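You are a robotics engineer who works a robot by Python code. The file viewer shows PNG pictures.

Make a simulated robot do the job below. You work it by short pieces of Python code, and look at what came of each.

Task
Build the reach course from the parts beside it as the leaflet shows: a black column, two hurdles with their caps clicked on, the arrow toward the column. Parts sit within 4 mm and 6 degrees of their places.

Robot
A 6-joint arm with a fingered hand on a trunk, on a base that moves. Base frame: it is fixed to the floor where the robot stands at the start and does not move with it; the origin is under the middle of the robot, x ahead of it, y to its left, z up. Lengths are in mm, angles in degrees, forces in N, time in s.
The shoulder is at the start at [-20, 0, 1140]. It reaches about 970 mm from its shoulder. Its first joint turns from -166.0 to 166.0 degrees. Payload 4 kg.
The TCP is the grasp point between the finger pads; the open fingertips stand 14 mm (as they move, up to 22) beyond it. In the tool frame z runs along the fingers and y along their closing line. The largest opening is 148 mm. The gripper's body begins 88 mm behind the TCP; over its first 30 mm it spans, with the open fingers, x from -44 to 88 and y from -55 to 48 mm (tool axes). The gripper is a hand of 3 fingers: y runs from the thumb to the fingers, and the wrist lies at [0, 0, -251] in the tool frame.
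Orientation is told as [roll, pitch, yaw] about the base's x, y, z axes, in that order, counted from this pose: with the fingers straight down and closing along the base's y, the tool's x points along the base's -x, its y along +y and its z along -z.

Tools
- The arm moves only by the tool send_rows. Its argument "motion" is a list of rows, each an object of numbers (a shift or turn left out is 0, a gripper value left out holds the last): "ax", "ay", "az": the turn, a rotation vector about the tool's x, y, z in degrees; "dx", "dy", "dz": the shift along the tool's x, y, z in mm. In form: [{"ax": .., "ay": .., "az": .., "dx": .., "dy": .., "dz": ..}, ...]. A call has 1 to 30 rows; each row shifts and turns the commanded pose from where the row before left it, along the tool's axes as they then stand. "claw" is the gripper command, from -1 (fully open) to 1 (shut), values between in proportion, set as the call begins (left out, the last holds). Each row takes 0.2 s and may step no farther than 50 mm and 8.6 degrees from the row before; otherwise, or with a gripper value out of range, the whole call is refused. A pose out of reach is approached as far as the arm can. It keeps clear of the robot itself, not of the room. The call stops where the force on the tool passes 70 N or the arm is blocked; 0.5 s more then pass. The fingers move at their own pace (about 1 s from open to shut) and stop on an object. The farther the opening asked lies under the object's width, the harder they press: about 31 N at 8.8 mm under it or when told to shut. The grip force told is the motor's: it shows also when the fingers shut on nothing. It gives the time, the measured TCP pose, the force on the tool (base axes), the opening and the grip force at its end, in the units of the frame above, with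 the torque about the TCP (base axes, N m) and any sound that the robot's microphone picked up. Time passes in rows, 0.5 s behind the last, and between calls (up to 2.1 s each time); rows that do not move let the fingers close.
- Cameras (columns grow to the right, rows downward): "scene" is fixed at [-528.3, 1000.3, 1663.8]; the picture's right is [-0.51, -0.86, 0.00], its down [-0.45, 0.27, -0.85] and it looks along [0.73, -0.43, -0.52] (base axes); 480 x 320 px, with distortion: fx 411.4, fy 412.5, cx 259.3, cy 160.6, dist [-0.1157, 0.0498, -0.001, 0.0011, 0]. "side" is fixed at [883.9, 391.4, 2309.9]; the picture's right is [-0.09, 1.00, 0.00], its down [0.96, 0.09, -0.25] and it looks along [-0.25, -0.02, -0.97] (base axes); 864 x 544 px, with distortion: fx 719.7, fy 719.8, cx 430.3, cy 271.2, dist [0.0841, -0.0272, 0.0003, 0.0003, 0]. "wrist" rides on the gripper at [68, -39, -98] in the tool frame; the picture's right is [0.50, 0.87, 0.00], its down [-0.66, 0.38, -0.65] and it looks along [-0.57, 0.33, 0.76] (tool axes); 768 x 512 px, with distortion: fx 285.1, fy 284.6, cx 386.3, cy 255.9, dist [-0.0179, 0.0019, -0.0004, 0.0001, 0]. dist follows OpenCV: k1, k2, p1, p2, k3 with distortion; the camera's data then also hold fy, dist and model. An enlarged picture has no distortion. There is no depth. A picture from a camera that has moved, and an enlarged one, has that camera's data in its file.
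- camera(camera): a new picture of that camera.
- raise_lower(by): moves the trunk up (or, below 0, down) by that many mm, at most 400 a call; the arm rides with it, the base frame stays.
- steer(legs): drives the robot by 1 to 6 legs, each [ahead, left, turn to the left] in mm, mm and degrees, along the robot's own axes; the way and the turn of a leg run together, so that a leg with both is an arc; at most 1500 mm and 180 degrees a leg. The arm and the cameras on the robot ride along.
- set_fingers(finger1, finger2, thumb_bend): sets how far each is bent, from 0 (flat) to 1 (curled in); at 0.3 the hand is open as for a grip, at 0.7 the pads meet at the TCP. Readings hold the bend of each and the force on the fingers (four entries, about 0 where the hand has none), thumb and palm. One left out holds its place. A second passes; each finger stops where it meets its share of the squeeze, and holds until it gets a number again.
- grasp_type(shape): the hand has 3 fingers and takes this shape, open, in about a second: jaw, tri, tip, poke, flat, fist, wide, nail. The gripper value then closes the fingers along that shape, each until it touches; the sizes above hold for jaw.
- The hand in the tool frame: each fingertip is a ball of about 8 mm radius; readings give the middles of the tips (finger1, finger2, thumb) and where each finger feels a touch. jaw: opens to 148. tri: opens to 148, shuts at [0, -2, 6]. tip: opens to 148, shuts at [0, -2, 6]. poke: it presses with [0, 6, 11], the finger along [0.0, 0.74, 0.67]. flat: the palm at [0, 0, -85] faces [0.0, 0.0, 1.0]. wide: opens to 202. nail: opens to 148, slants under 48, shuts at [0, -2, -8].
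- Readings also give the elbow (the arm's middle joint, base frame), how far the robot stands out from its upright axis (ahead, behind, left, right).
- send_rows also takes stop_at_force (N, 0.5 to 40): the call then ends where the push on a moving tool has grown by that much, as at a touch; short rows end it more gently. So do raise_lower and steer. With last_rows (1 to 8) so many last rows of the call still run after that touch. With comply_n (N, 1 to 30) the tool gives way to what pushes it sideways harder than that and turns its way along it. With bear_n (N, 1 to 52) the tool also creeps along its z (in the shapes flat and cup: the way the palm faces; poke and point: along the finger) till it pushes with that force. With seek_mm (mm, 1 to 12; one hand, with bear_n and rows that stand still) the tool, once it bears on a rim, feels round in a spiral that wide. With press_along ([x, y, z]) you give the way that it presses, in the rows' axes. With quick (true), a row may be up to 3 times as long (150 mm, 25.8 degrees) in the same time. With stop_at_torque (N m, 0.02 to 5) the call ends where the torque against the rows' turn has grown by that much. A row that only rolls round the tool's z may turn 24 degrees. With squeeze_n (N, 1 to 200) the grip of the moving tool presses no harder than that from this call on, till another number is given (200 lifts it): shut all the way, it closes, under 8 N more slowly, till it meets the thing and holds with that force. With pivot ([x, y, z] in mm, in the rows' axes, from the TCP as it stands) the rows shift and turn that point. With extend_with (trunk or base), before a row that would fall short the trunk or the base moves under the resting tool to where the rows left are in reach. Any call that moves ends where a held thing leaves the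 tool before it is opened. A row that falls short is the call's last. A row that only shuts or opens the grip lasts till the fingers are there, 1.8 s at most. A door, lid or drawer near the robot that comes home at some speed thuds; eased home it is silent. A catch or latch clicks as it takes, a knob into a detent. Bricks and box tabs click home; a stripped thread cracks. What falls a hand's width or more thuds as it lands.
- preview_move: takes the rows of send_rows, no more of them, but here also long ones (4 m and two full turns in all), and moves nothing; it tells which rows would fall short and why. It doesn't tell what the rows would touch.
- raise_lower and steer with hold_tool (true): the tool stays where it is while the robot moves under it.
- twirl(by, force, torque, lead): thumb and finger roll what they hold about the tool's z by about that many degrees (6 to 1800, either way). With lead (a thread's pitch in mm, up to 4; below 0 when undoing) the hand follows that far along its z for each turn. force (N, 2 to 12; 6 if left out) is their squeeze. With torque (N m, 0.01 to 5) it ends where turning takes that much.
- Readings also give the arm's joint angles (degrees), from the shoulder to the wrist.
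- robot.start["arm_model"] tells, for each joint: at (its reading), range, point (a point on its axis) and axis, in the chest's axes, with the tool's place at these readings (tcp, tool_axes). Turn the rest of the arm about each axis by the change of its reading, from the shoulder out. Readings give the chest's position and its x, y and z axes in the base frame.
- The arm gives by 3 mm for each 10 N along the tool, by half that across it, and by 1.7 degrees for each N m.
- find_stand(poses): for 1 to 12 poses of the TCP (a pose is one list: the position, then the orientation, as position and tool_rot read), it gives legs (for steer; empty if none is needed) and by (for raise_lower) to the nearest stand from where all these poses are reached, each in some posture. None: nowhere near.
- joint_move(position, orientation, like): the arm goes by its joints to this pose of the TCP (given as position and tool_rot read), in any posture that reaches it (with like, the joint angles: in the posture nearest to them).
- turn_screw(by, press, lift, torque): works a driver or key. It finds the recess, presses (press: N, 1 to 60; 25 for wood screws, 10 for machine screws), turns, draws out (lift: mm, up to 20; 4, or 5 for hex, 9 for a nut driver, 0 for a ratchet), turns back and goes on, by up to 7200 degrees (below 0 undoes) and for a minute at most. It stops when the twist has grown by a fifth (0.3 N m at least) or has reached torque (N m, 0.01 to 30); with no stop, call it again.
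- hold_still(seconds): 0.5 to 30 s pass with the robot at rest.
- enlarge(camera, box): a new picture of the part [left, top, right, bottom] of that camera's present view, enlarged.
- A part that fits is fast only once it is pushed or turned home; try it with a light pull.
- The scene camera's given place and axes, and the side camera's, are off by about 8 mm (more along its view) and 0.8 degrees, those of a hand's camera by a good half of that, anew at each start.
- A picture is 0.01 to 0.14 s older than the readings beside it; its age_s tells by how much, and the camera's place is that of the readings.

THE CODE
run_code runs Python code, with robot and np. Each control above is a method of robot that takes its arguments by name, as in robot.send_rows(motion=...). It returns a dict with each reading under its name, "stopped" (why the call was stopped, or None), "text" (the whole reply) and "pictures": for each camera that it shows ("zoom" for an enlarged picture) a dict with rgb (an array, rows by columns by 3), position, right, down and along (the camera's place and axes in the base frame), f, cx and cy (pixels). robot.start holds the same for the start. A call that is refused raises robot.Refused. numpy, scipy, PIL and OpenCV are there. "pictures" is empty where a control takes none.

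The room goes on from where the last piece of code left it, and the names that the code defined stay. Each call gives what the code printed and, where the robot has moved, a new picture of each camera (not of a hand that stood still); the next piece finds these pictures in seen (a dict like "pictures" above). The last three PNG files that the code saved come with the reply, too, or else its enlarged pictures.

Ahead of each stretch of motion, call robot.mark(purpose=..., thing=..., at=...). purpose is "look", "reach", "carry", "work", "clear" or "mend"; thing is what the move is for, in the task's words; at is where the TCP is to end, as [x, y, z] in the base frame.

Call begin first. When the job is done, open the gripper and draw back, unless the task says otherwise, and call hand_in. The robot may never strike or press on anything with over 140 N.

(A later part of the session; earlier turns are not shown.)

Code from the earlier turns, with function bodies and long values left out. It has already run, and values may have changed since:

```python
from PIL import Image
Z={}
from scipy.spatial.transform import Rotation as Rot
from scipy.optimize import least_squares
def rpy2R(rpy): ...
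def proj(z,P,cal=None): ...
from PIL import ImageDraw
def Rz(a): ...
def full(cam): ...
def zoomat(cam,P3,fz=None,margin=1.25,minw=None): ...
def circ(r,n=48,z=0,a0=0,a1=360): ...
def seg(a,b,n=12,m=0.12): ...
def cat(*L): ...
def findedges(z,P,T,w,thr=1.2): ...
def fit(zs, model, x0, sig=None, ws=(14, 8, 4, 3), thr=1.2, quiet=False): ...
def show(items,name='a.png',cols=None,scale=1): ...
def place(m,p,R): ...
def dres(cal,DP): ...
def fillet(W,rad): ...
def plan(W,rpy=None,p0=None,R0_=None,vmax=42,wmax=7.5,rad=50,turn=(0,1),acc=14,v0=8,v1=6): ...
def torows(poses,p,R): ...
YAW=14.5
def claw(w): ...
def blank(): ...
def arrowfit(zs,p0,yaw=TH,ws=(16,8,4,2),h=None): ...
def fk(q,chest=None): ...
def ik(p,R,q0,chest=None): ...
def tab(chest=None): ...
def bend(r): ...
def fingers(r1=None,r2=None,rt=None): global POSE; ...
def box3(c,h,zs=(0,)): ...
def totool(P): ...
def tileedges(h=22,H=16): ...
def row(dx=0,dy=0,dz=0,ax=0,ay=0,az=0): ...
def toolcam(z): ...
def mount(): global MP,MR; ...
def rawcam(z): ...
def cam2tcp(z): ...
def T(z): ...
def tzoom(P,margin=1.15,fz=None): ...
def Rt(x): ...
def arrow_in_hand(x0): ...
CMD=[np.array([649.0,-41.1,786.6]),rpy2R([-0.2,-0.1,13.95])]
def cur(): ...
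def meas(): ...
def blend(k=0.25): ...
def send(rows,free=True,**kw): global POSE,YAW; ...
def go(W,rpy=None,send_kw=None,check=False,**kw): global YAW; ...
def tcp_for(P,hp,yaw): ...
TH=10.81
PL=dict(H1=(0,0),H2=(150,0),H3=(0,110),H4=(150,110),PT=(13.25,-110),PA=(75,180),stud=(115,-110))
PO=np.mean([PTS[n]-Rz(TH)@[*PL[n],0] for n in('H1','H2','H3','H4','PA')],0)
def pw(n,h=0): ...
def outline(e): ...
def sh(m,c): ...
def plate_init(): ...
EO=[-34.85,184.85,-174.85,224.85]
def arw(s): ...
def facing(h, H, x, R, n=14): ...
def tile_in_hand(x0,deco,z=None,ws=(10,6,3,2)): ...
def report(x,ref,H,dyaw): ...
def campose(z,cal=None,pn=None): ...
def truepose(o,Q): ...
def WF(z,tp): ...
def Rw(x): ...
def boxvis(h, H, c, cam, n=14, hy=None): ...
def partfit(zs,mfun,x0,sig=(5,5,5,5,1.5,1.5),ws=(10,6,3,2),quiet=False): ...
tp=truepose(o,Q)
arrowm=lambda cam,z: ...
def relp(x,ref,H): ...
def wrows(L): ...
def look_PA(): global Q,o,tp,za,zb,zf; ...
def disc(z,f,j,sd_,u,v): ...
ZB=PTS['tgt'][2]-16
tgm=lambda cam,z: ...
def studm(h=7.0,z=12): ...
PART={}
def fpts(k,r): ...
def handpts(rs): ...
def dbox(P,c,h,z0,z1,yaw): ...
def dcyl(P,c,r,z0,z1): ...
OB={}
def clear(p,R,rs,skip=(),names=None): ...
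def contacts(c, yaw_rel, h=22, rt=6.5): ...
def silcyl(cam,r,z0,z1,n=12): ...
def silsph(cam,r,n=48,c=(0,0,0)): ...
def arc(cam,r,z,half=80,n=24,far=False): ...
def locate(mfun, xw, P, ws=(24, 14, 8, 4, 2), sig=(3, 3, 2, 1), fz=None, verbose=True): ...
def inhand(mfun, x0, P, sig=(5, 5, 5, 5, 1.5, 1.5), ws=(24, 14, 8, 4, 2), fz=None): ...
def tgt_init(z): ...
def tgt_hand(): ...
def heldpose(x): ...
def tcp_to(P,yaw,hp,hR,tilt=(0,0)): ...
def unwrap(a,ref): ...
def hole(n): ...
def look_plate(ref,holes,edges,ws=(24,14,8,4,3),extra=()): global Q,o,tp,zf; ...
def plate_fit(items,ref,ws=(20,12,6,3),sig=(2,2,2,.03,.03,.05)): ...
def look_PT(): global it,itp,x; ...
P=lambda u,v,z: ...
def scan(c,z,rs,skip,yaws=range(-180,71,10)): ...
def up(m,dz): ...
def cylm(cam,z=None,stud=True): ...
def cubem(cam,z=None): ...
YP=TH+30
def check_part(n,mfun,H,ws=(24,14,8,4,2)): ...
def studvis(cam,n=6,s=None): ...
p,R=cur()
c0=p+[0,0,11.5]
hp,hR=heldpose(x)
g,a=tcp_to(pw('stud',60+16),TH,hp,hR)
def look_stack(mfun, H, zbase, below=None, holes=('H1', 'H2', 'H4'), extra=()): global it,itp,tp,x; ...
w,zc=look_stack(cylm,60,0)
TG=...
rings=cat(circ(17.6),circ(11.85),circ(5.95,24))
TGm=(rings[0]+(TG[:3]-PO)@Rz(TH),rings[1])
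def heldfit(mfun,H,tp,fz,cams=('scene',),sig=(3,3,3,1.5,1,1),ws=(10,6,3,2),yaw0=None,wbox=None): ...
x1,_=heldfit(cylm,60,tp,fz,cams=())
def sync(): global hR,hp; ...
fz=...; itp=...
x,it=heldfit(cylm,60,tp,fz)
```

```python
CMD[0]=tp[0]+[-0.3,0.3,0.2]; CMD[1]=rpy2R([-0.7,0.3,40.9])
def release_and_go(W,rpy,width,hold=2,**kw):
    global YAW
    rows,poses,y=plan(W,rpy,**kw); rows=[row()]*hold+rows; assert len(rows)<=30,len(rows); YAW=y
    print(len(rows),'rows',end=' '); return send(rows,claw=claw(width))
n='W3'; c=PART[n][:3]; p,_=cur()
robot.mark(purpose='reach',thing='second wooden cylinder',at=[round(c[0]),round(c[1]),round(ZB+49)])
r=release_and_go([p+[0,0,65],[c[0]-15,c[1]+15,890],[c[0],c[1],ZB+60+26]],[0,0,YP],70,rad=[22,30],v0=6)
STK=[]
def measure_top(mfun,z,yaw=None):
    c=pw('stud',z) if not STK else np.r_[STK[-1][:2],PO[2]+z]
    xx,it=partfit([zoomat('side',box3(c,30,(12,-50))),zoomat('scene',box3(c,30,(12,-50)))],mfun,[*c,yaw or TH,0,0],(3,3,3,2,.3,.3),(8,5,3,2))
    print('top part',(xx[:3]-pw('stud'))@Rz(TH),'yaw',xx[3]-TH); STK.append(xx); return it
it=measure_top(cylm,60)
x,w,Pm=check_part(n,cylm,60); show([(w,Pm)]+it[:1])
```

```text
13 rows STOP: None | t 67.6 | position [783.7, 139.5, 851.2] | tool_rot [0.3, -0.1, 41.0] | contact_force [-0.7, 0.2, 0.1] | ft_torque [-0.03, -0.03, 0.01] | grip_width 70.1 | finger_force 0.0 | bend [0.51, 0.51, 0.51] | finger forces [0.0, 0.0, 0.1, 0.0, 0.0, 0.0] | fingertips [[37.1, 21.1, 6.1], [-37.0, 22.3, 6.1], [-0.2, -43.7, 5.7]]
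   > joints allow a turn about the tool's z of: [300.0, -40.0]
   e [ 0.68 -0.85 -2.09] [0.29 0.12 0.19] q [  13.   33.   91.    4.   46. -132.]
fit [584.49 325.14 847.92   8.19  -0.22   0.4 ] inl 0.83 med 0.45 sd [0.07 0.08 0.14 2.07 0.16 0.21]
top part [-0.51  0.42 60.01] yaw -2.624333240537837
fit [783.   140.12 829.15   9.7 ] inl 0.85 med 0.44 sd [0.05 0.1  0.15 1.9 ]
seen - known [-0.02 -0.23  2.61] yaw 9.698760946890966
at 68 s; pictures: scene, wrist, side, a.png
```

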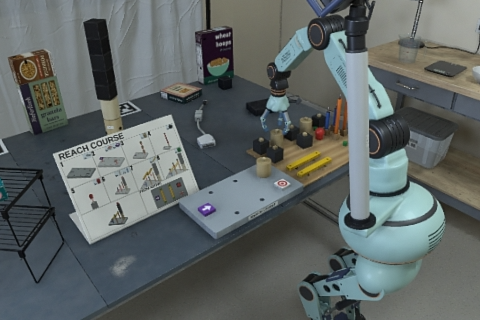

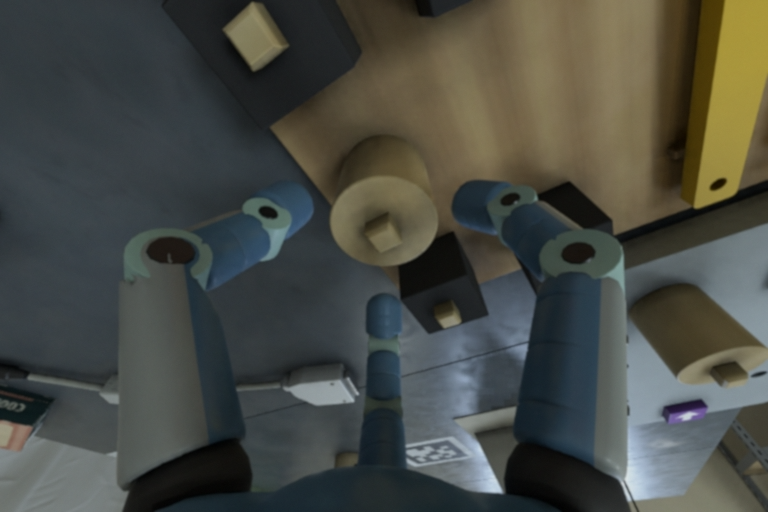

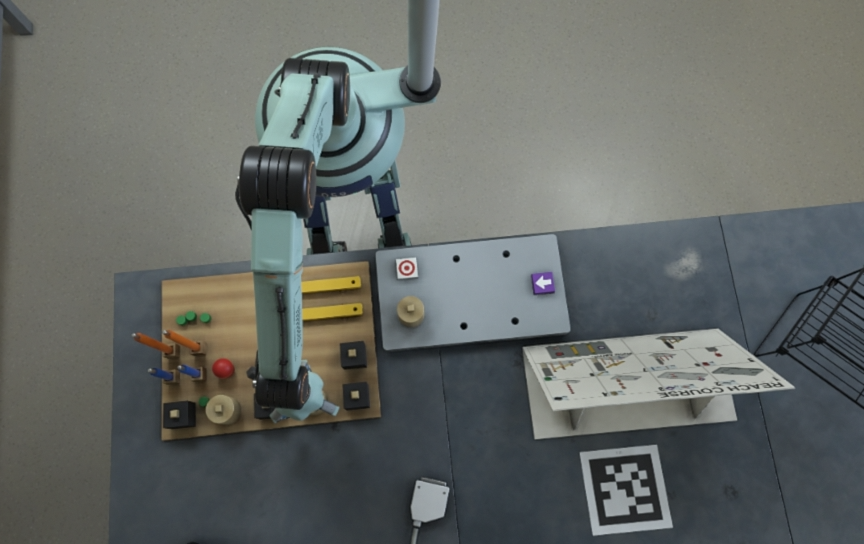

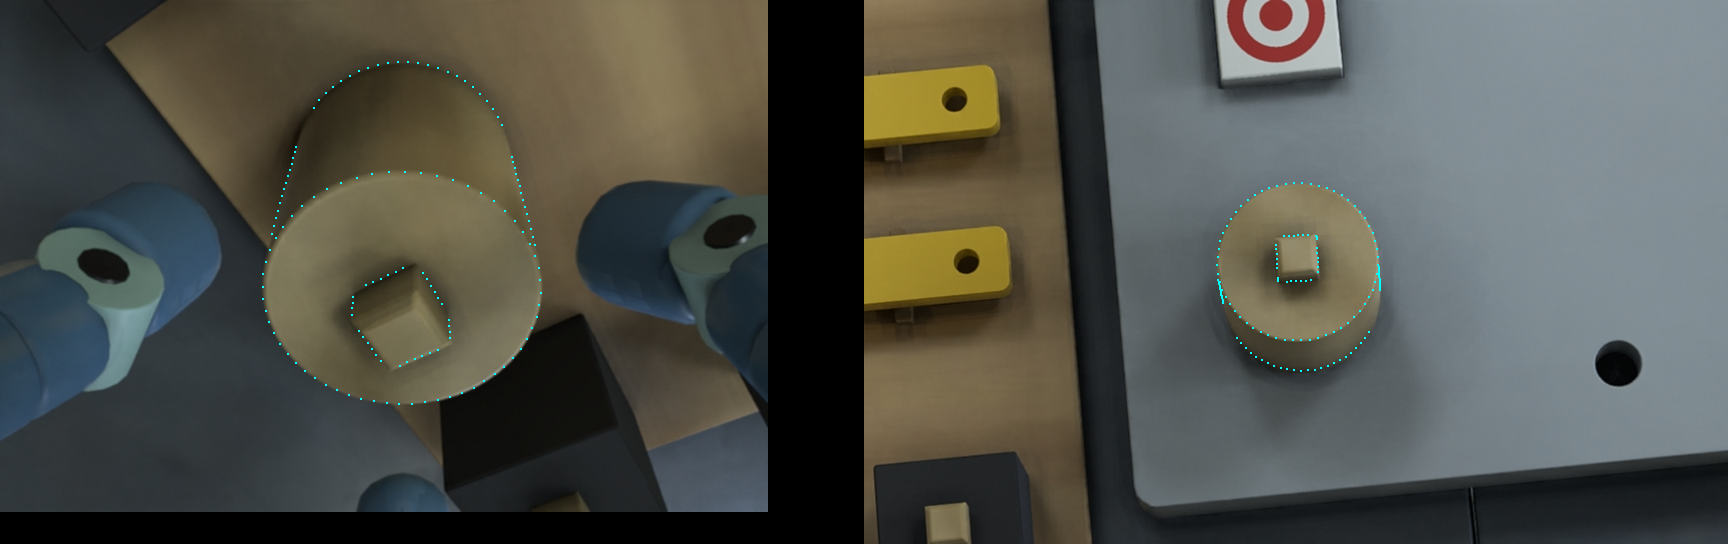

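```python
def studyaw(zs,xx):
    out=[]
    for z in zs:
        cam=(campose(z)[0]-xx[:3])@Rz(xx[3]); m=studvis(cam,20)
        y=fit([z],lambda s,z:place(m,xx[:3]+[s[0],s[1],0],Rz(s[2])),[0,0,TH],[1,1,10],ws=(3,2,2),quiet=True); out.append((round(y[2]-TH,1),round(fit.sd[2],1),round(fit.q[0],2)))
    print('stud yaw',out)
studyaw([it[0][0]],STK[-1]); studyaw([Z['s3']],PART['W3']); studyaw([Z['s3']],PART['W2']); studyaw([Z['s2']],PART['W1']); studyaw([Z['s5']],np.r_[pw('stud'),TH]); studyaw([w],np.r_[x[:3],TH])
def grab(x,dz,yaw,sq=15,off=(0,0,0),vmax=14):
    g=x[:3]+[0,0,dz]+np.array(off); rows,poses,y=plan([g],[0,0,yaw],vmax=vmax); send(rows)
    return send([row()]*2,claw=1,squeeze_n=sq)
OB.pop(n)
r=grab(x,-11.5,YP)
p,R=cur(); c0=p+[0,0,11.5]
x,it=inhand(cylm,[*c0,TH,0,0],box3(c0,30,(12,-58)),sig=(3,3,3,0.5,1,1),ws=(16,10,5,3,2))
hp,hR=heldpose(x)
def carry_stack(H,thing,ztrav=None,yaw=TH,gap=15.5,via=()):
    t=STK[-1]; g,a=tcp_to(np.r_[t[:2],t[2]+H+gap],yaw,hp,hR); a=unwrap(a,YAW); p,_=cur()
    robot.mark(purpose='carry',thing=thing,at=[round(g[0]),round(g[1]),round(g[2]-gap)])
    zt=max(g[2]+24,900); d=(g-p)[:2]; d=d/np.linalg.norm(d)
    W=[p+[0,0,85]]+list(via)+([np.r_[g[:2]-d*75,zt]] if zt>930 else [])+[[g[0],g[1],zt],g]
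    return go(W,a,turn=(0.25,0.85),rad=[35]+[50]*(len(W)-3)+[18])
r=carry_stack(60,'second wooden cylinder')
blank()
```

```text
stud yaw [(np.float64(-0.6), np.float64(1.0), np.float64(0.91))]
stud yaw [(np.float64(0.6), np.float64(1.3), np.float64(0.68))]
stud yaw [(np.float64(-0.3), np.float64(1.5), np.float64(0.57))]
stud yaw [(np.float64(0.9), np.float64(1.3), np.float64(0.68))]
stud yaw [(np.float64(0.4), np.float64(1.1), np.float64(0.85))]
stud yaw [(np.float64(1.0), np.float64(0.7), np.float64(0.82))]
STOP: None | t 68.7 | position [783.0, 140.4, 816.5] | tool_rot [0.2, -0.1, 41.0] | contact_force [0.0, -0.6, -0.9] | ft_torque [0.02, 0.01, -0.01] | grip_width 70.1 | finger_force 0.1 | bend [0.51, 0.51, 0.51] | finger forces [0.0, 0.0, 0.0, 0.0, 0.0, 0.0] | fingertips [[37.1, 21.1, 6.1], [-37.0, 22.3, 6.1], [-0.2, -43.7, 5.7]]
   > joints allow a turn about the tool's z of: [300.0, -40.0]
   e [-0.    0.28 -1.15] [0.22 0.06 0.19] q [  12.   36.   92.    4.   42. -132.]
STOP: None | t 70.2 | position [783.4, 140.2, 816.1] | tool_rot [0.2, -0.1, 41.0] | contact_force [-0.4, 0.4, -0.5] | ft_torque [-0.02, 0.0, -0.02] | grip_width 50.8 | finger_force 14.8 | bend [0.57, 0.57, 0.56] | finger forces [14.2, 13.1, 0.1, 0.0, 13.6, 0.0] | fingertips [[28.2, 17.1, 6.4], [-28.9, 15.9, 6.4], [0.1, -33.1, 6.4]]
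   > mean force: [-0.03, 0.21, 0.21]
   > touch: [[24.0, 14.5, 6.3], [-23.6, 14.1, 6.1], [0.0, -28.8, 5.9]]
   > joints allow a turn about the tool's z of: [300.0, -40.0]
   e [ 0.4   0.01 -1.26] [0.16 0.04 0.14] q [  12.   36.   92.    4.   42. -132.]
fit [782.92 140.07 828.34  10.76   0.38  -0.25] inl 0.76 med 0.38 sd [0.05 0.11 0.11 0.48 0.12 0.15]
   in tool [  0.21   0.04 -11.29] yaw rel -30.137301050859094
11 rows STOP: None | t 72.9 | position [583.5, 326.9, 912.8] | tool_rot [-0.2, 0.3, 40.9] | contact_force [-0.5, 0.6, -1.2] | ft_torque [0.02, 0.01, 0.0] | grip_width 50.8 | finger_force 15.1 | bend [0.57, 0.57, 0.56] | finger forces [14.2, 13.0, 0.0, 0.0, 13.7, 0.0] | fingertips [[27.5, 15.7, 5.5], [-28.0, 16.0, 5.2], [0.1, -33.1, 6.4]]
   > touch: [[24.2, 13.8, 6.2], [-23.9, 14.2, 4.8], [0.1, -27.7, 6.2]]
   > joints allow a turn about the tool's z of: [270.0, -70.0]
   e [-1.12  1.71  0.68] [-0.07 -0.18 -0.05] q [-17.  10. 120.  -5.  40. -96.]
at 73 s; pictures: scene, wrist, side, a.png
```

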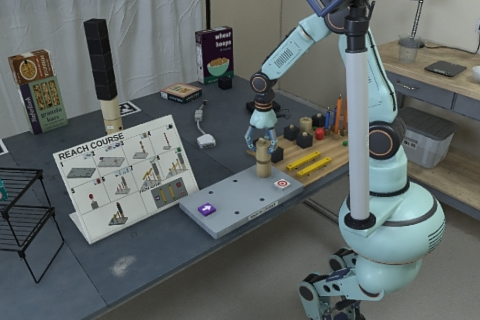

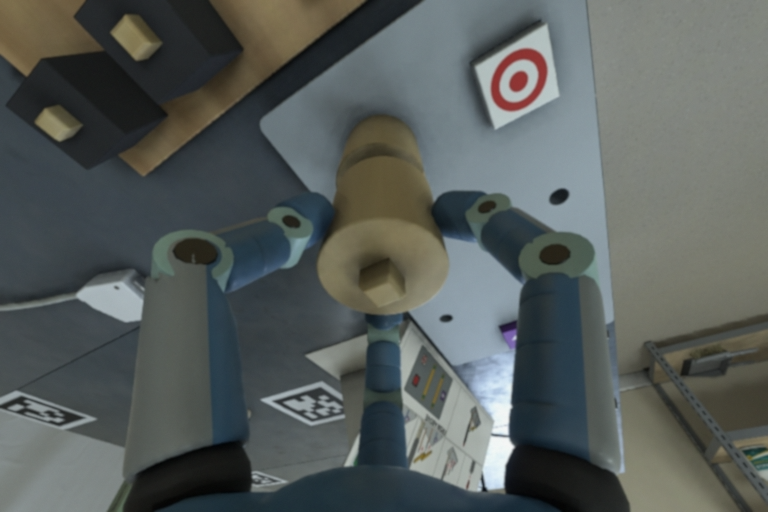

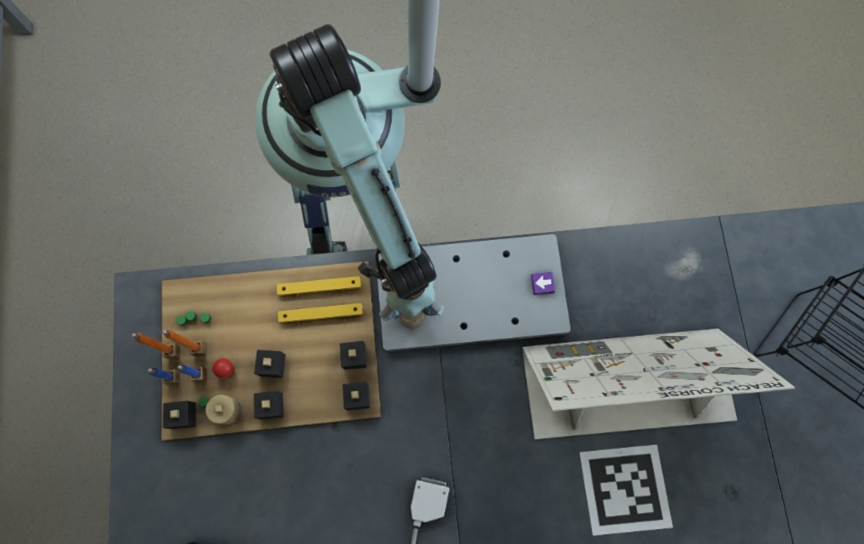

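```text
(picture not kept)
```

```python
def lower_cyl(cam): return cat(silcyl(cam,28,-3,-58,12),arc(cam,27.8,-0.3,55,20))
def look_column(kind,far=True):
    t=STK[-1]; p,R=cur(); cam=(p+R@MP-t[:3])@Rz(TH); c=(t[:3]-PO)@Rz(TH)
    m=lower_cyl(cam) if kind=='cyl' else lower_cube(cam,t[3]-TH)
    ex=[(m[0]+c,m[1])]
    if far: ex.append(TGm)
    PL['top']=tuple(c[:2])
    return look_plate('top',['H1'] if far else [],[],ws=(14,8,4,3),extra=ex)
def reltop(x,H):
    t=STK[-1]; r=(x[:3]+Rw(x[3:])@[0,0,-H]-t[:3])@Rz(TH); print('bottom rel. to the top part (u,v,z)',r,'yaw',x[3]-TH,'tilt',x[4:]); return r
def seat(rr,f=6,extra=2.5,bias=(0,0)):
    L=[(-rr[0]+bias[0],-rr[1]+bias[1],-min(max(rr[2]-13.3,0),3))]; left=rr[2]+extra+L[0][2]
    n=int(np.ceil(left/2.8)); L+=[(0,0,-left/n)]*n
    return send(wrows(L),stop_at_force=f)
fz,itp=look_column('cyl')
x,it=heldfit(cylm,60,tp,fz,sig=(3,3,3,.5,1,1)); rr=reltop(x,60); sync()
show(it+itp[1:2],cols=3)
if np.hypot(*rr[:2])<3 and fit.q[0]>0.6:
    r=seat(rr)
    CMD[0]=tp[0]+Rz(TH)@(-rr)
    fz,itp=look_column('cyl'); x,it=heldfit(cylm,60,tp,fz,sig=(3,3,3,.5,1,1)); rr=reltop(x,60)
```

```text
fit [ 1.25 -2.03 -0.78  0.37  1.1   0.  ] inl 0.75 med 0.48 sd [0.04 0.08 0.3  0.07 0.09 0.02]
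true tcp [582.68 325.81 911.52] [ 0.29 -0.73 40.93] cmd [584.34 325.62 912.29]
fit [582.59 325.8  922.58  10.8    0.95  -0.58] inl 0.65 med 0.62 sd [0.06 0.08 0.09 0.46 0.1  0.11]
bottom rel. to the top part (u,v,z) [-0.97  1.86 14.67] yaw -0.008913151793061402 tilt [ 0.95 -0.58]
STOP: None | t 74.6 | position [586.1, 324.6, 896.7] | tool_rot [-0.2, 0.2, 40.9] | contact_force [-0.2, -0.5, 3.0] | ft_torque [0.03, 0.03, -0.04] | grip_width 51.0 | finger_force 14.7 | bend [0.57, 0.57, 0.56] | finger forces [15.6, 13.0, 0.0, 0.0, 13.9, 0.0] | fingertips [[28.9, 16.2, 7.0], [-28.0, 17.7, 5.1], [0.0, -32.8, 4.8]]
   > touch: [[24.1, 13.8, 6.4], [-22.7, 15.3, 4.5], [1.2, -27.8, 5.2]]
   > joints allow a turn about the tool's z of: [270.0, -70.0]
   e [2.12 0.44 2.35] [ 0.02 -0.21 -0.03] q [-16.  12. 121.  -5.  38. -97.]
fit [ 2.47  0.96  1.9  -0.29  1.86  0.01] inl 0.67 med 0.61 sd [0.04 0.08 0.25 0.05 0.1  0.03]
true tcp [583.39 323.14 898.74] [-0.4  -1.53 40.95] cmd [583.98 324.16 896.85]
fit [583.51 324.23 909.07  11.    -0.02  -1.59] inl 0.52 med 0.79 sd [0.07 0.08 0.09 0.72 0.13 0.18]
bottom rel. to the top part (u,v,z) [ 0.49 -1.04  1.18] yaw 0.19276144171150733 tilt [-0.02 -1.59]
at 75 s; pictures: scene, wrist, side
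```

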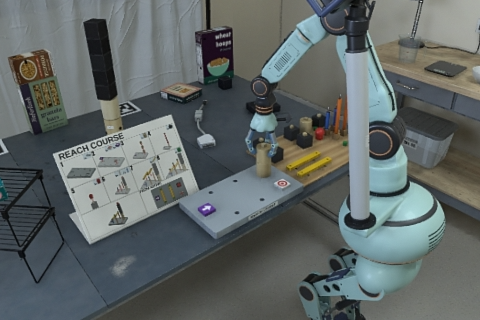

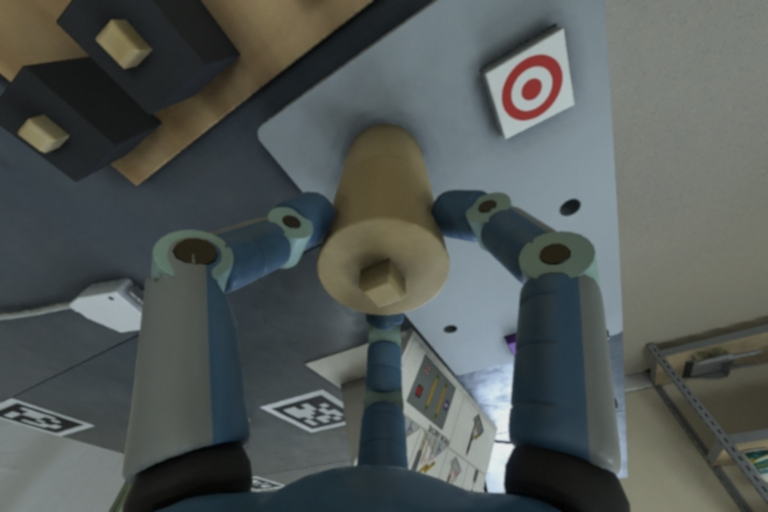

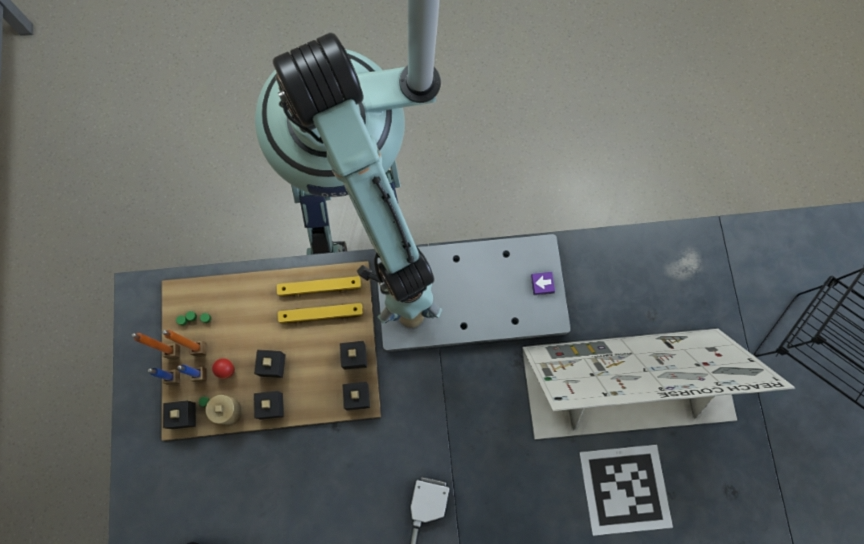

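```python
def fit(zs,model,x0,sig=None,ws=(14,8,4,3),thr=1.2,quiet=False):
    x=np.array(x0,float);x0=x.copy();sig=np.full(len(x),100.) if sig is None else np.array(sig,float)
    for w in ws:
        E=[findedges(z,*model(x,z),w,thr) for z in zs]; c=max(w/4,0.7)
        def res(x): return np.concatenate([(((proj(z,model(x,z)[0])-e)*n).sum(1))[ok] for z,(e,n,ok) in zip(zs,E)])
        def f(x):
            r=res(x); return np.r_[np.sign(r)*c*np.sqrt(np.log1p((r/c)**2)),(x-x0)/sig]
        s=least_squares(f,x);x=s.x
    r=res(x);N=sum(len(e[2]) for e in E)
    fit.sd=np.sqrt(np.diag(np.linalg.pinv(s.jac.T@s.jac)))
    fit.q=(np.sum(abs(r)<1.2)/N,np.median(abs(r)) if len(r) else 9)
    if not quiet: print('fit',x,'inl %.2f med %.2f'%fit.q)
    return x
def show(items,name='a.png',cols=None,scale=1,maxw=1540):
    ims=[]
    for z,P in items:
        im=Image.fromarray(z['rgb']); sc=scale if scale!=1 else (1.6 if im.width<500 else 768/im.width)
        im=im.resize((int(im.width*sc),int(im.height*sc)),Image.LANCZOS); d=ImageDraw.Draw(im)
        if P is not None:
            for u,v in (proj(z,np.atleast_2d(P))+.5)*sc-.5: d.rectangle([u-.5,v-.5,u+.5,v+.5],fill=(0,255,255))
        ims.append(im)
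    cols=min(len(ims),2);w=max(i.width for i in ims);h=max(i.height for i in ims)
    M=Image.new('RGB',(w*cols,h*((len(ims)+cols-1)//cols)))
    for i,im in enumerate(ims): M.paste(im,(w*(i%cols),h*(i//cols)))
    M.save(name)
CMD[1]=rpy2R([-0.2,0.25,40.9])
fz,itp=look_column('cyl'); x,it=heldfit(cylm,60,tp,fz,sig=(3,3,3,.5,1,1)); rr=reltop(x,60)
show(it[1:]+itp)
```

```text
fit [ 1.84 -0.06 -2.44 -0.    0.    0.1 ] inl 0.46 med 1.02
true tcp [585.32 325.41 894.4 ] [-0.2   0.25 41.  ] cmd [583.98 324.16 896.85]
fit [584.98 324.93 906.41  10.75  -0.14   0.42] inl 0.52 med 0.74
bottom rel. to the top part (u,v,z) [-0.02 -0.37 -1.5 ] yaw -0.05910306134048682 tilt [-0.14  0.42]
at 75 s; pictures: a.png
```

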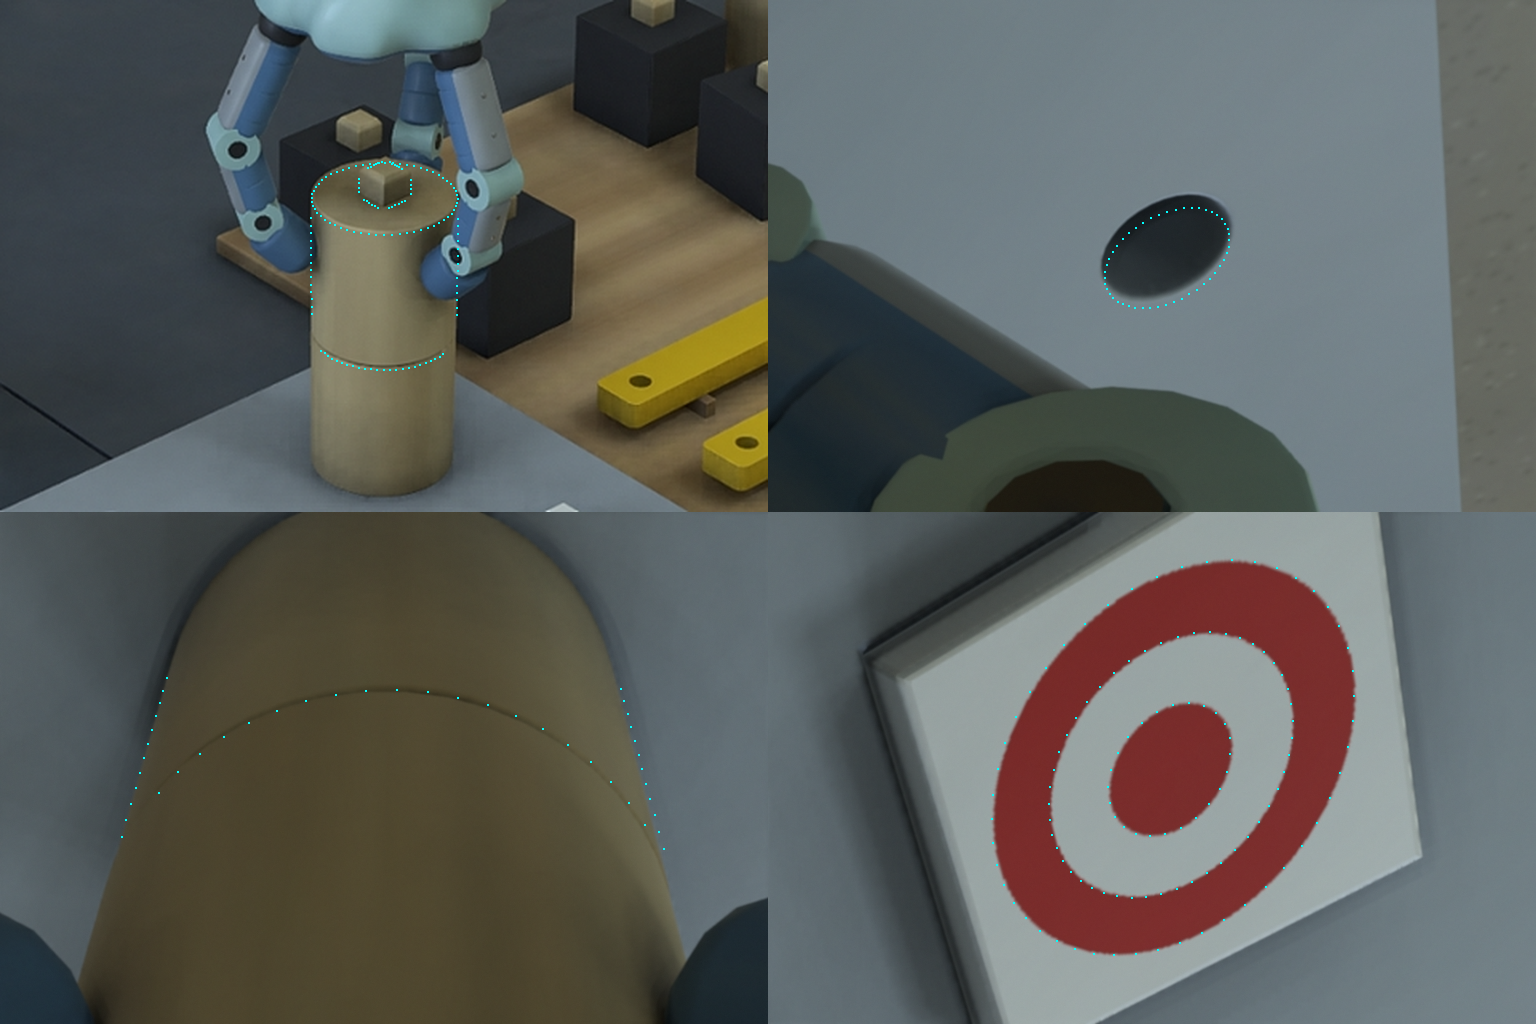

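```python
def plate_check(names=('H1','H2','H3','H4')):
    z=zoomat('side',np.array([pw(n) for n in names]),margin=1.3)
    m=cat(*[hole(n) for n in names])
    y=fit([z],lambda s,z:place(m,PO+Rz(TH)@[s[0],s[1],0],Rz(TH+s[2])),[0,0,0],[9,9,3],ws=(8,4,2)); return z,place(m,PO,Rz(TH))[0]
a1=plate_check()
TG2,it2=partfit([zoomat('side',box3(pw('PT'),30)),zoomat('scene',box3(pw('PT'),30))],tgm,[*pw('PT',11),TH,0,0],(3,3,3,2,.01,.01),(5,3,2)); print(TG,TG2)
zs=[zoomat('scene',box3(STK[-1][:3],30,(72,-60)))]
xx,it3=partfit(zs,cylm,[*(STK[-1][:3]+[0,0,60]),TH,0,0],(.3,.3,3,.1,.1,.1),(5,3,2)); print((xx[:3]-pw('stud'))@Rz(TH))
show([a1,it2[1]])
```

```text
fit [ 0.    0.02 -0.01] inl 1.00 med 0.24
fit [485.48 305.75 798.69  11.49  -0.    -0.  ] inl 0.55 med 0.28
[485.26 305.75 798.8   11.32   0.    -0.  ] [485.48 305.75 798.69  11.49  -0.    -0.  ]
fit [584.48 325.08 908.76  10.81   0.03  -0.  ] inl 0.69 med 0.58
[ -0.53   0.36 120.85]
at 75 s; pictures: a.png
```

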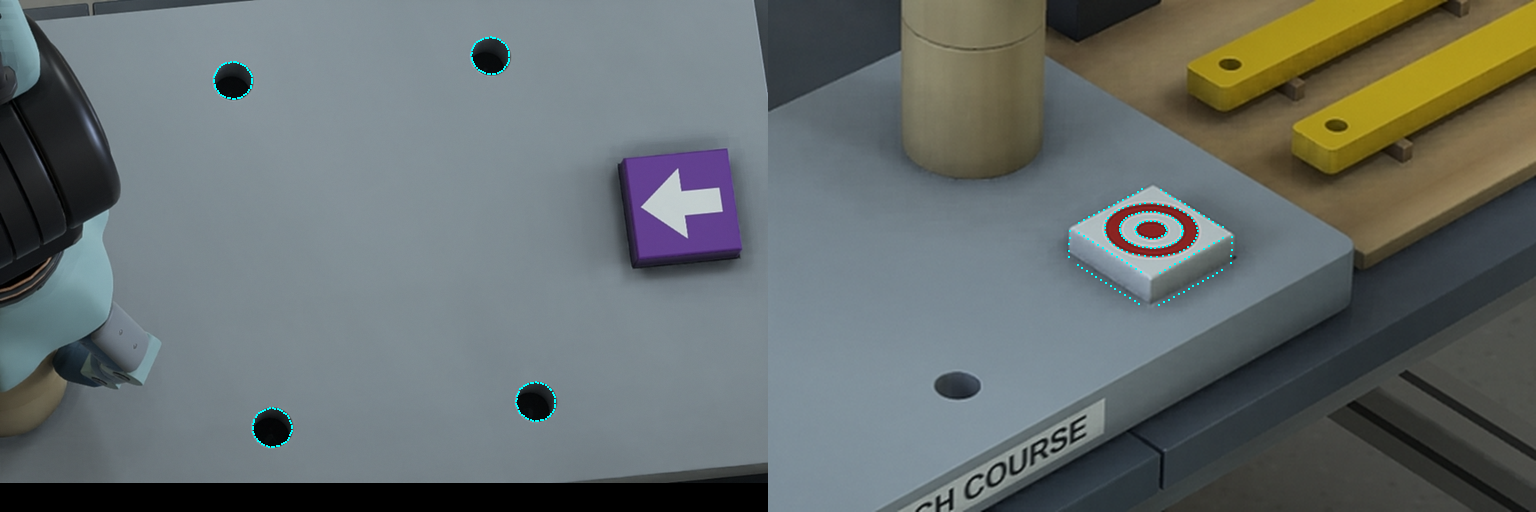

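```python
CMD[0]=np.array([585.2,324.8,896.3])
r=send(wrows([(0,0,-1.5),(0,0,-1.5),(0,0,-1.0)]),stop_at_force=8)
zs=[zoomat('scene',box3(STK[-1][:3],30,(72,-60)))]
xx,it3=partfit(zs,cylm,[*(STK[-1][:3]+[0,0,60]),TH,0,0],(.3,.3,3,.1,.1,.1),(5,3,2)); print((xx[:3]-pw('stud'))@Rz(TH)); blank()
```

```text
STOP: stopped in row 3: the force on the tool changed by as much as was asked; the commanded pose now lies on the row's line, as far along as the tool got | t 75.9 | position [586.5, 324.6, 896.6] | tool_rot [-0.1, 0.2, 40.8] | contact_force [0.3, -1.3, 3.3] | ft_torque [0.06, 0.02, 0.01] | grip_width 51.2 | finger_force 14.5 | bend [0.57, 0.57, 0.56] | finger forces [16.2, 13.9, 0.0, 0.1, 14.5, 0.0] | fingertips [[28.9, 16.2, 7.0], [-28.0, 17.7, 5.1], [0.0, -32.8, 4.8]]
   > touch: [[23.9, 13.4, 5.6], [-23.1, 14.7, 4.9], [1.3, -28.1, 5.2]]
   > joints allow a turn about the tool's z of: [270.0, -70.0]
   > stopped in row 3: the force on the tool changed by as much as was asked; the commanded pose now lies on the row's line, as far along as the tool got
   e [ 1.3 -0.2  4.3] [ 0.11  0.03 -0.1 ] q [-16.  12. 121.  -5.  38. -97.]
fit [584.52 325.2  908.69  10.81   0.04  -0.01] inl 0.67 med 0.64
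[ -0.47   0.47 120.79]
at 76 s; pictures: scene, wrist, side, a.png
```

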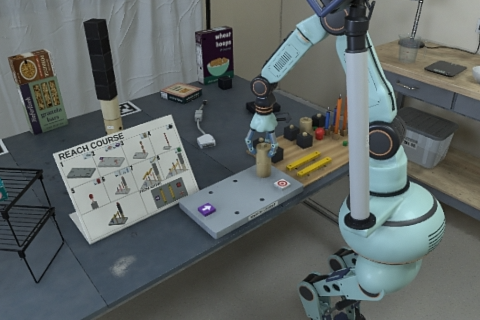

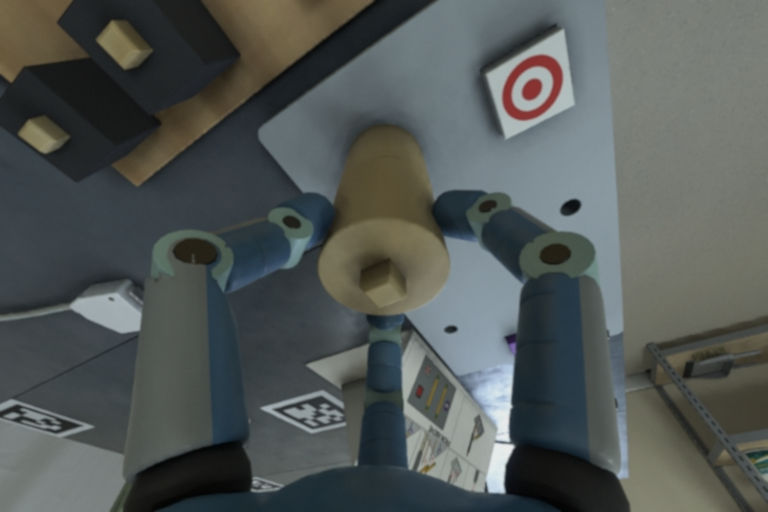

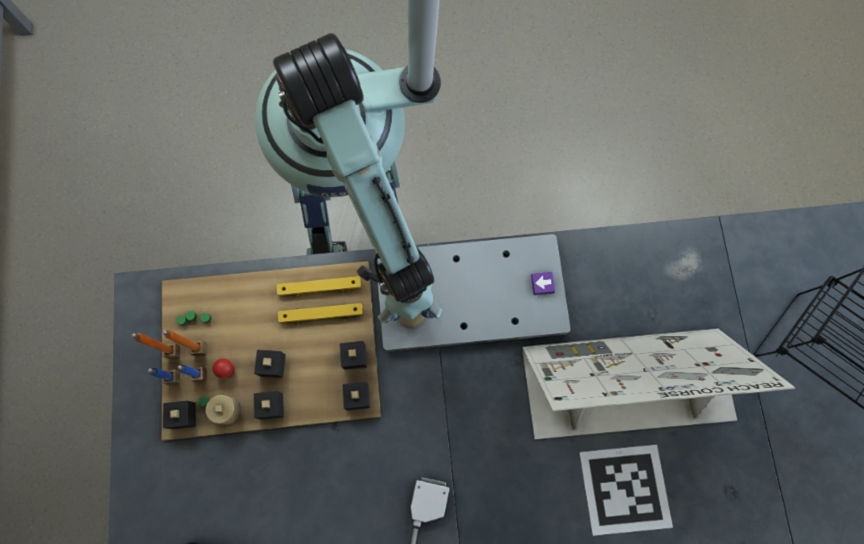

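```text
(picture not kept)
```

```python
CMD[0]=np.array([585.3,324.7,895.3])
n='W1'; c=PART[n][:3]; p,_=cur()
robot.mark(purpose='reach',thing='third wooden cylinder',at=[round(c[0]),round(c[1]),round(ZB+49)])
r=release_and_go([p+[0,0,62],[c[0]-12,c[1]+22,892],[c[0],c[1],ZB+60+26]],[0,0,YP],70,rad=[18,30],v0=6)
it=measure_top(cylm,120); studyaw([it[0][0]],STK[-1])
TG,it2=partfit([zoomat('side',box3(pw('PT'),30)),zoomat('scene',box3(pw('PT'),30))],lambda c,z:rings,[*pw('PT',11),TH,0,0],(3,3,3,.01,.01,.01),(5,3,2)); print((TG[:3]-pw('PT'))@Rz(TH))
TGm=(rings[0]+(TG[:3]-PO)@Rz(TH),rings[1])
x,w,Pm=check_part(n,cylm,60); show([(w,Pm)]+it[:1])
```

```text
17 rows STOP: None | t 80.4 | position [818.0, -35.6, 855.1] | tool_rot [-0.1, 0.2, 40.8] | contact_force [-0.2, 0.6, -0.6] | ft_torque [-0.01, 0.01, 0.05] | grip_width 71.3 | finger_force 0.1 | bend [0.51, 0.51, 0.5] | finger forces [0.0, 0.0, 0.0, 0.0, 0.1, 0.0] | fingertips [[37.1, 21.4, 6.9], [-36.4, 22.2, 6.4], [-0.3, -43.3, 5.0]]
   > joints allow a turn about the tool's z of: [320.0, -20.0]
   e [1.14 1.16 1.81] [-0.21  0.09 -0.01] q [  30.   41.   77.    6.   54. -149.]
fit [585.3  324.91 907.63  11.01  -0.13  -0.26] inl 0.84 med 0.34
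top part [  0.24   0.04 119.72] yaw 0.19629554286478168
stud yaw [(np.float64(0.7), np.float64(0.8), np.float64(0.82))]
fit [485.09 306.12 799.14  10.81   0.     0.  ] inl 1.00 med 0.15
[ 0.04  0.38 11.23]
fit [815.09 -36.86 827.15  10.05] inl 0.78 med 0.46
seen - known [-1.77 -0.1   0.66] yaw 10.050054580772686
at 80 s; pictures: scene, wrist, side, a.png
```

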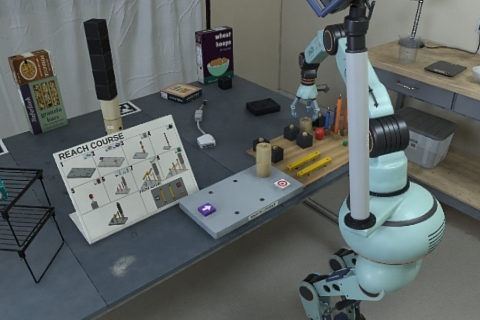

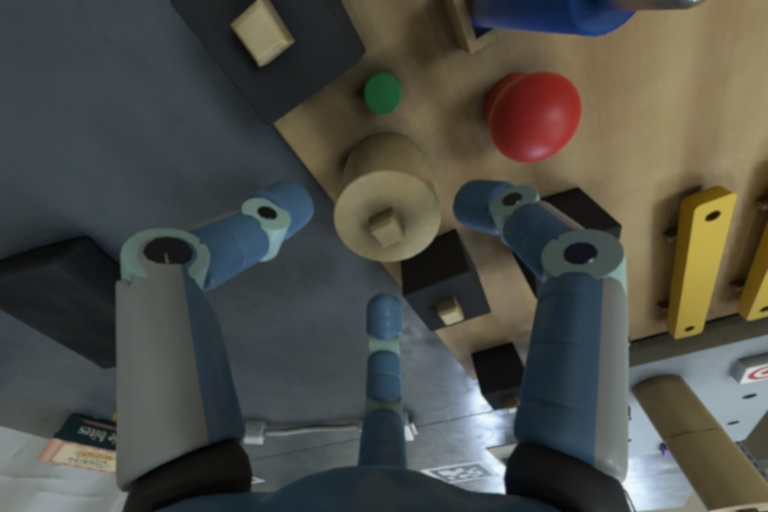

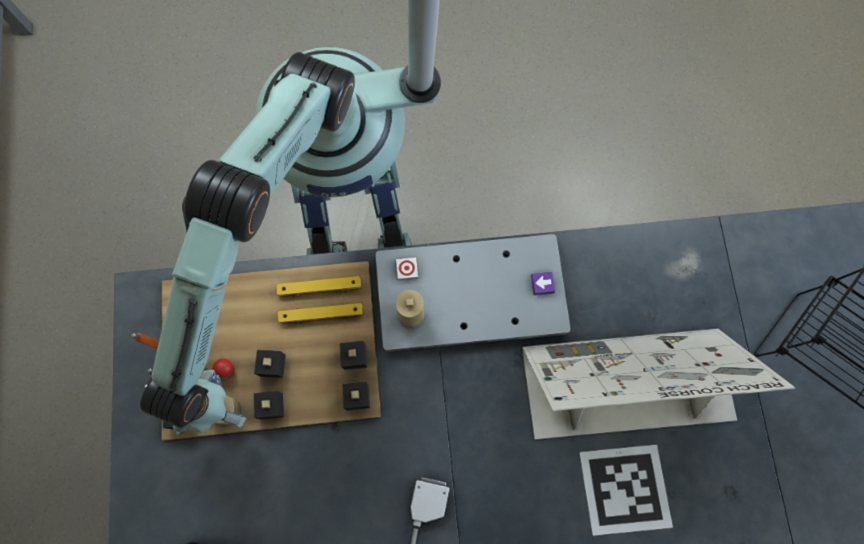

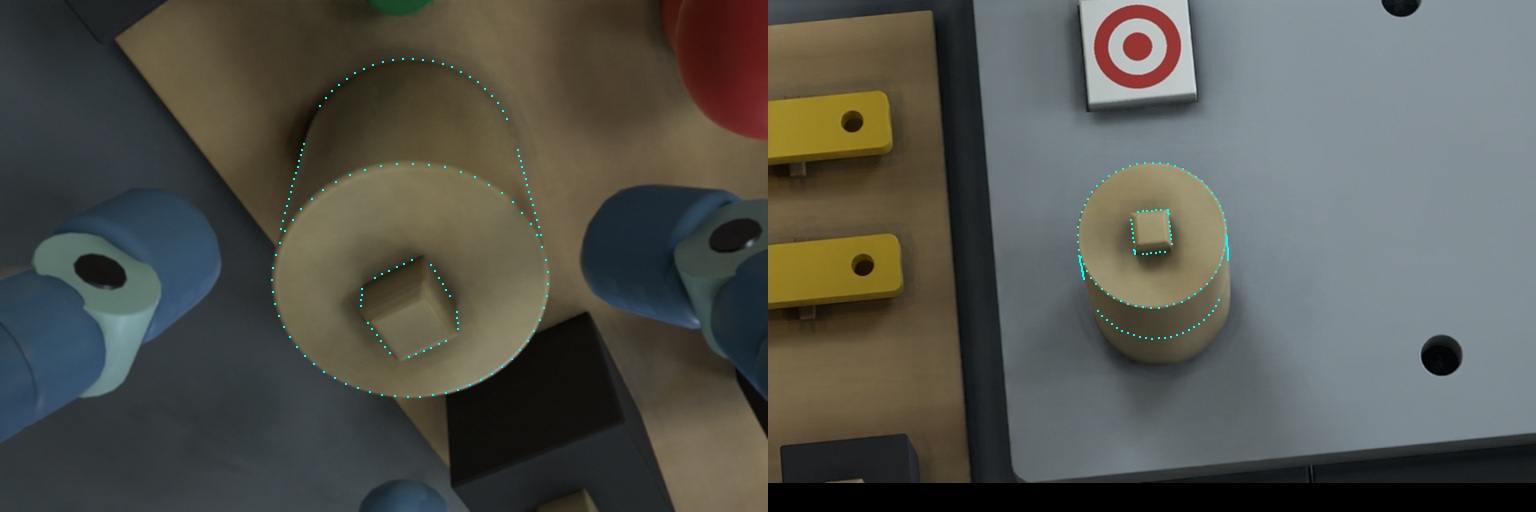

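```python
OB.pop(n)
r=grab(x,-11.5,YP)
p,R=cur(); c0=p+[0,0,11.5]
x,it=inhand(cylm,[*c0,TH,0,0],box3(c0,30,(12,-58)),sig=(3,3,3,0.5,1,1),ws=(16,10,5,3,2))
hp,hR=heldpose(x)
r=carry_stack(60,'third wooden cylinder')
def plate_fit(items,ref,ws=(20,12,6,3),sig=(2,2,2,.04,.04,.06)):
    o,Q=plate_init(); rf=np.array([*PL[ref],STK[-1][2]-PO[2] if ref=='top' else 0.]); c0=o+Q@rf
    def pose(x):
        Q2=Rot.from_rotvec(x[3:],degrees=True).as_matrix()@Q; return c0+x[:3]-Q2@rf,Q2
    for z,m in items: z['m']=m
    x=fit([z for z,_ in items],lambda x,z:place(z['m'],*pose(x)),np.zeros(6),sig,ws=ws)
    return pose(x)
fz,itp=look_column('cyl')
x,it=heldfit(cylm,60,tp,fz,sig=(3,3,3,.5,1,1)); rr=reltop(x,60)
show(it[1:]+itp)
```

```text
STOP: None | t 81.5 | position [816.4, -38.0, 817.2] | tool_rot [-0.1, 0.2, 40.8] | contact_force [-0.3, 0.3, 0.8] | ft_torque [0.02, 0.03, 0.01] | grip_width 71.3 | finger_force 0.0 | bend [0.51, 0.51, 0.5] | finger forces [0.0, 0.0, 0.0, 0.0, 0.0, 0.0] | fingertips [[37.1, 21.4, 6.9], [-36.4, 22.2, 6.4], [-0.3, -43.3, 5.0]]
   > joints allow a turn about the tool's z of: [320.0, -20.0]
   e [ 1.31 -1.14  1.55] [-0.21  0.09 -0.01] q [  30.   44.   78.    6.   50. -150.]
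STOP: None | t 82.8 | position [816.2, -37.8, 817.0] | tool_rot [-0.1, 0.2, 40.8] | contact_force [-0.1, 0.4, 0.4] | ft_torque [-0.02, -0.02, 0.01] | grip_width 52.4 | finger_force 14.5 | bend [0.57, 0.57, 0.55] | finger forces [11.1, 10.5, 0.0, 0.0, 10.2, 0.1] | fingertips [[28.2, 15.8, 6.0], [-28.4, 15.2, 5.4], [0.1, -34.0, 5.0]]
   > mean force: [-0.04, 0.02, 0.12]
   > touch: [[24.1, 13.2, 5.7], [-24.9, 14.1, 5.2], [1.6, -28.5, 5.0]]
   > joints allow a turn about the tool's z of: [320.0, -20.0]
   e [ 0.78 -0.66  0.97] [-0.15  0.06 -0.01] q [  30.   44.   78.    6.   50. -150.]
fit [816.02 -37.76 827.79  10.76   0.65   0.24] inl 0.75 med 0.50
   in tool [  0.01  -0.61 -11.51] yaw rel -30.045482623767263
15 rows STOP: None | t 86.2 | position [585.3, 327.0, 972.8] | tool_rot [-0.6, 0.4, 40.8] | contact_force [-0.4, -0.5, 0.0] | ft_torque [-0.01, 0.03, -0.05] | grip_width 51.9 | finger_force 14.8 | bend [0.57, 0.57, 0.56] | finger forces [13.1, 12.1, 0.0, 0.0, 12.1, 0.1] | fingertips [[28.2, 15.8, 6.0], [-28.4, 15.2, 5.4], [-0.2, -32.7, 4.9]]
   > touch: [[23.9, 14.8, 6.2], [-23.9, 14.2, 4.8], [0.9, -28.1, 4.9]]
   > joints allow a turn about the tool's z of: [270.0, -70.0]
   e [0.36 1.77 1.18] [ 0.02  0.11 -0.05] q [-17.   4. 116.  -5.  50. -96.]
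fit [-0.1  -0.19  0.58 -0.01  0.1  -0.09] inl 0.76 med 0.36
true tcp [584.74 325.69 972.49] [-0.68  0.25 40.75] cmd [585.03 325.67 971.91]
fit [585.15 325.44 983.99  10.62   0.42  -0.17] inl 0.80 med 0.51
bottom rel. to the top part (u,v,z) [ 0.21  0.95 16.36] yaw -0.19322681178888956 tilt [ 0.42 -0.17]
at 86 s; pictures: scene, wrist, side, a.png
```

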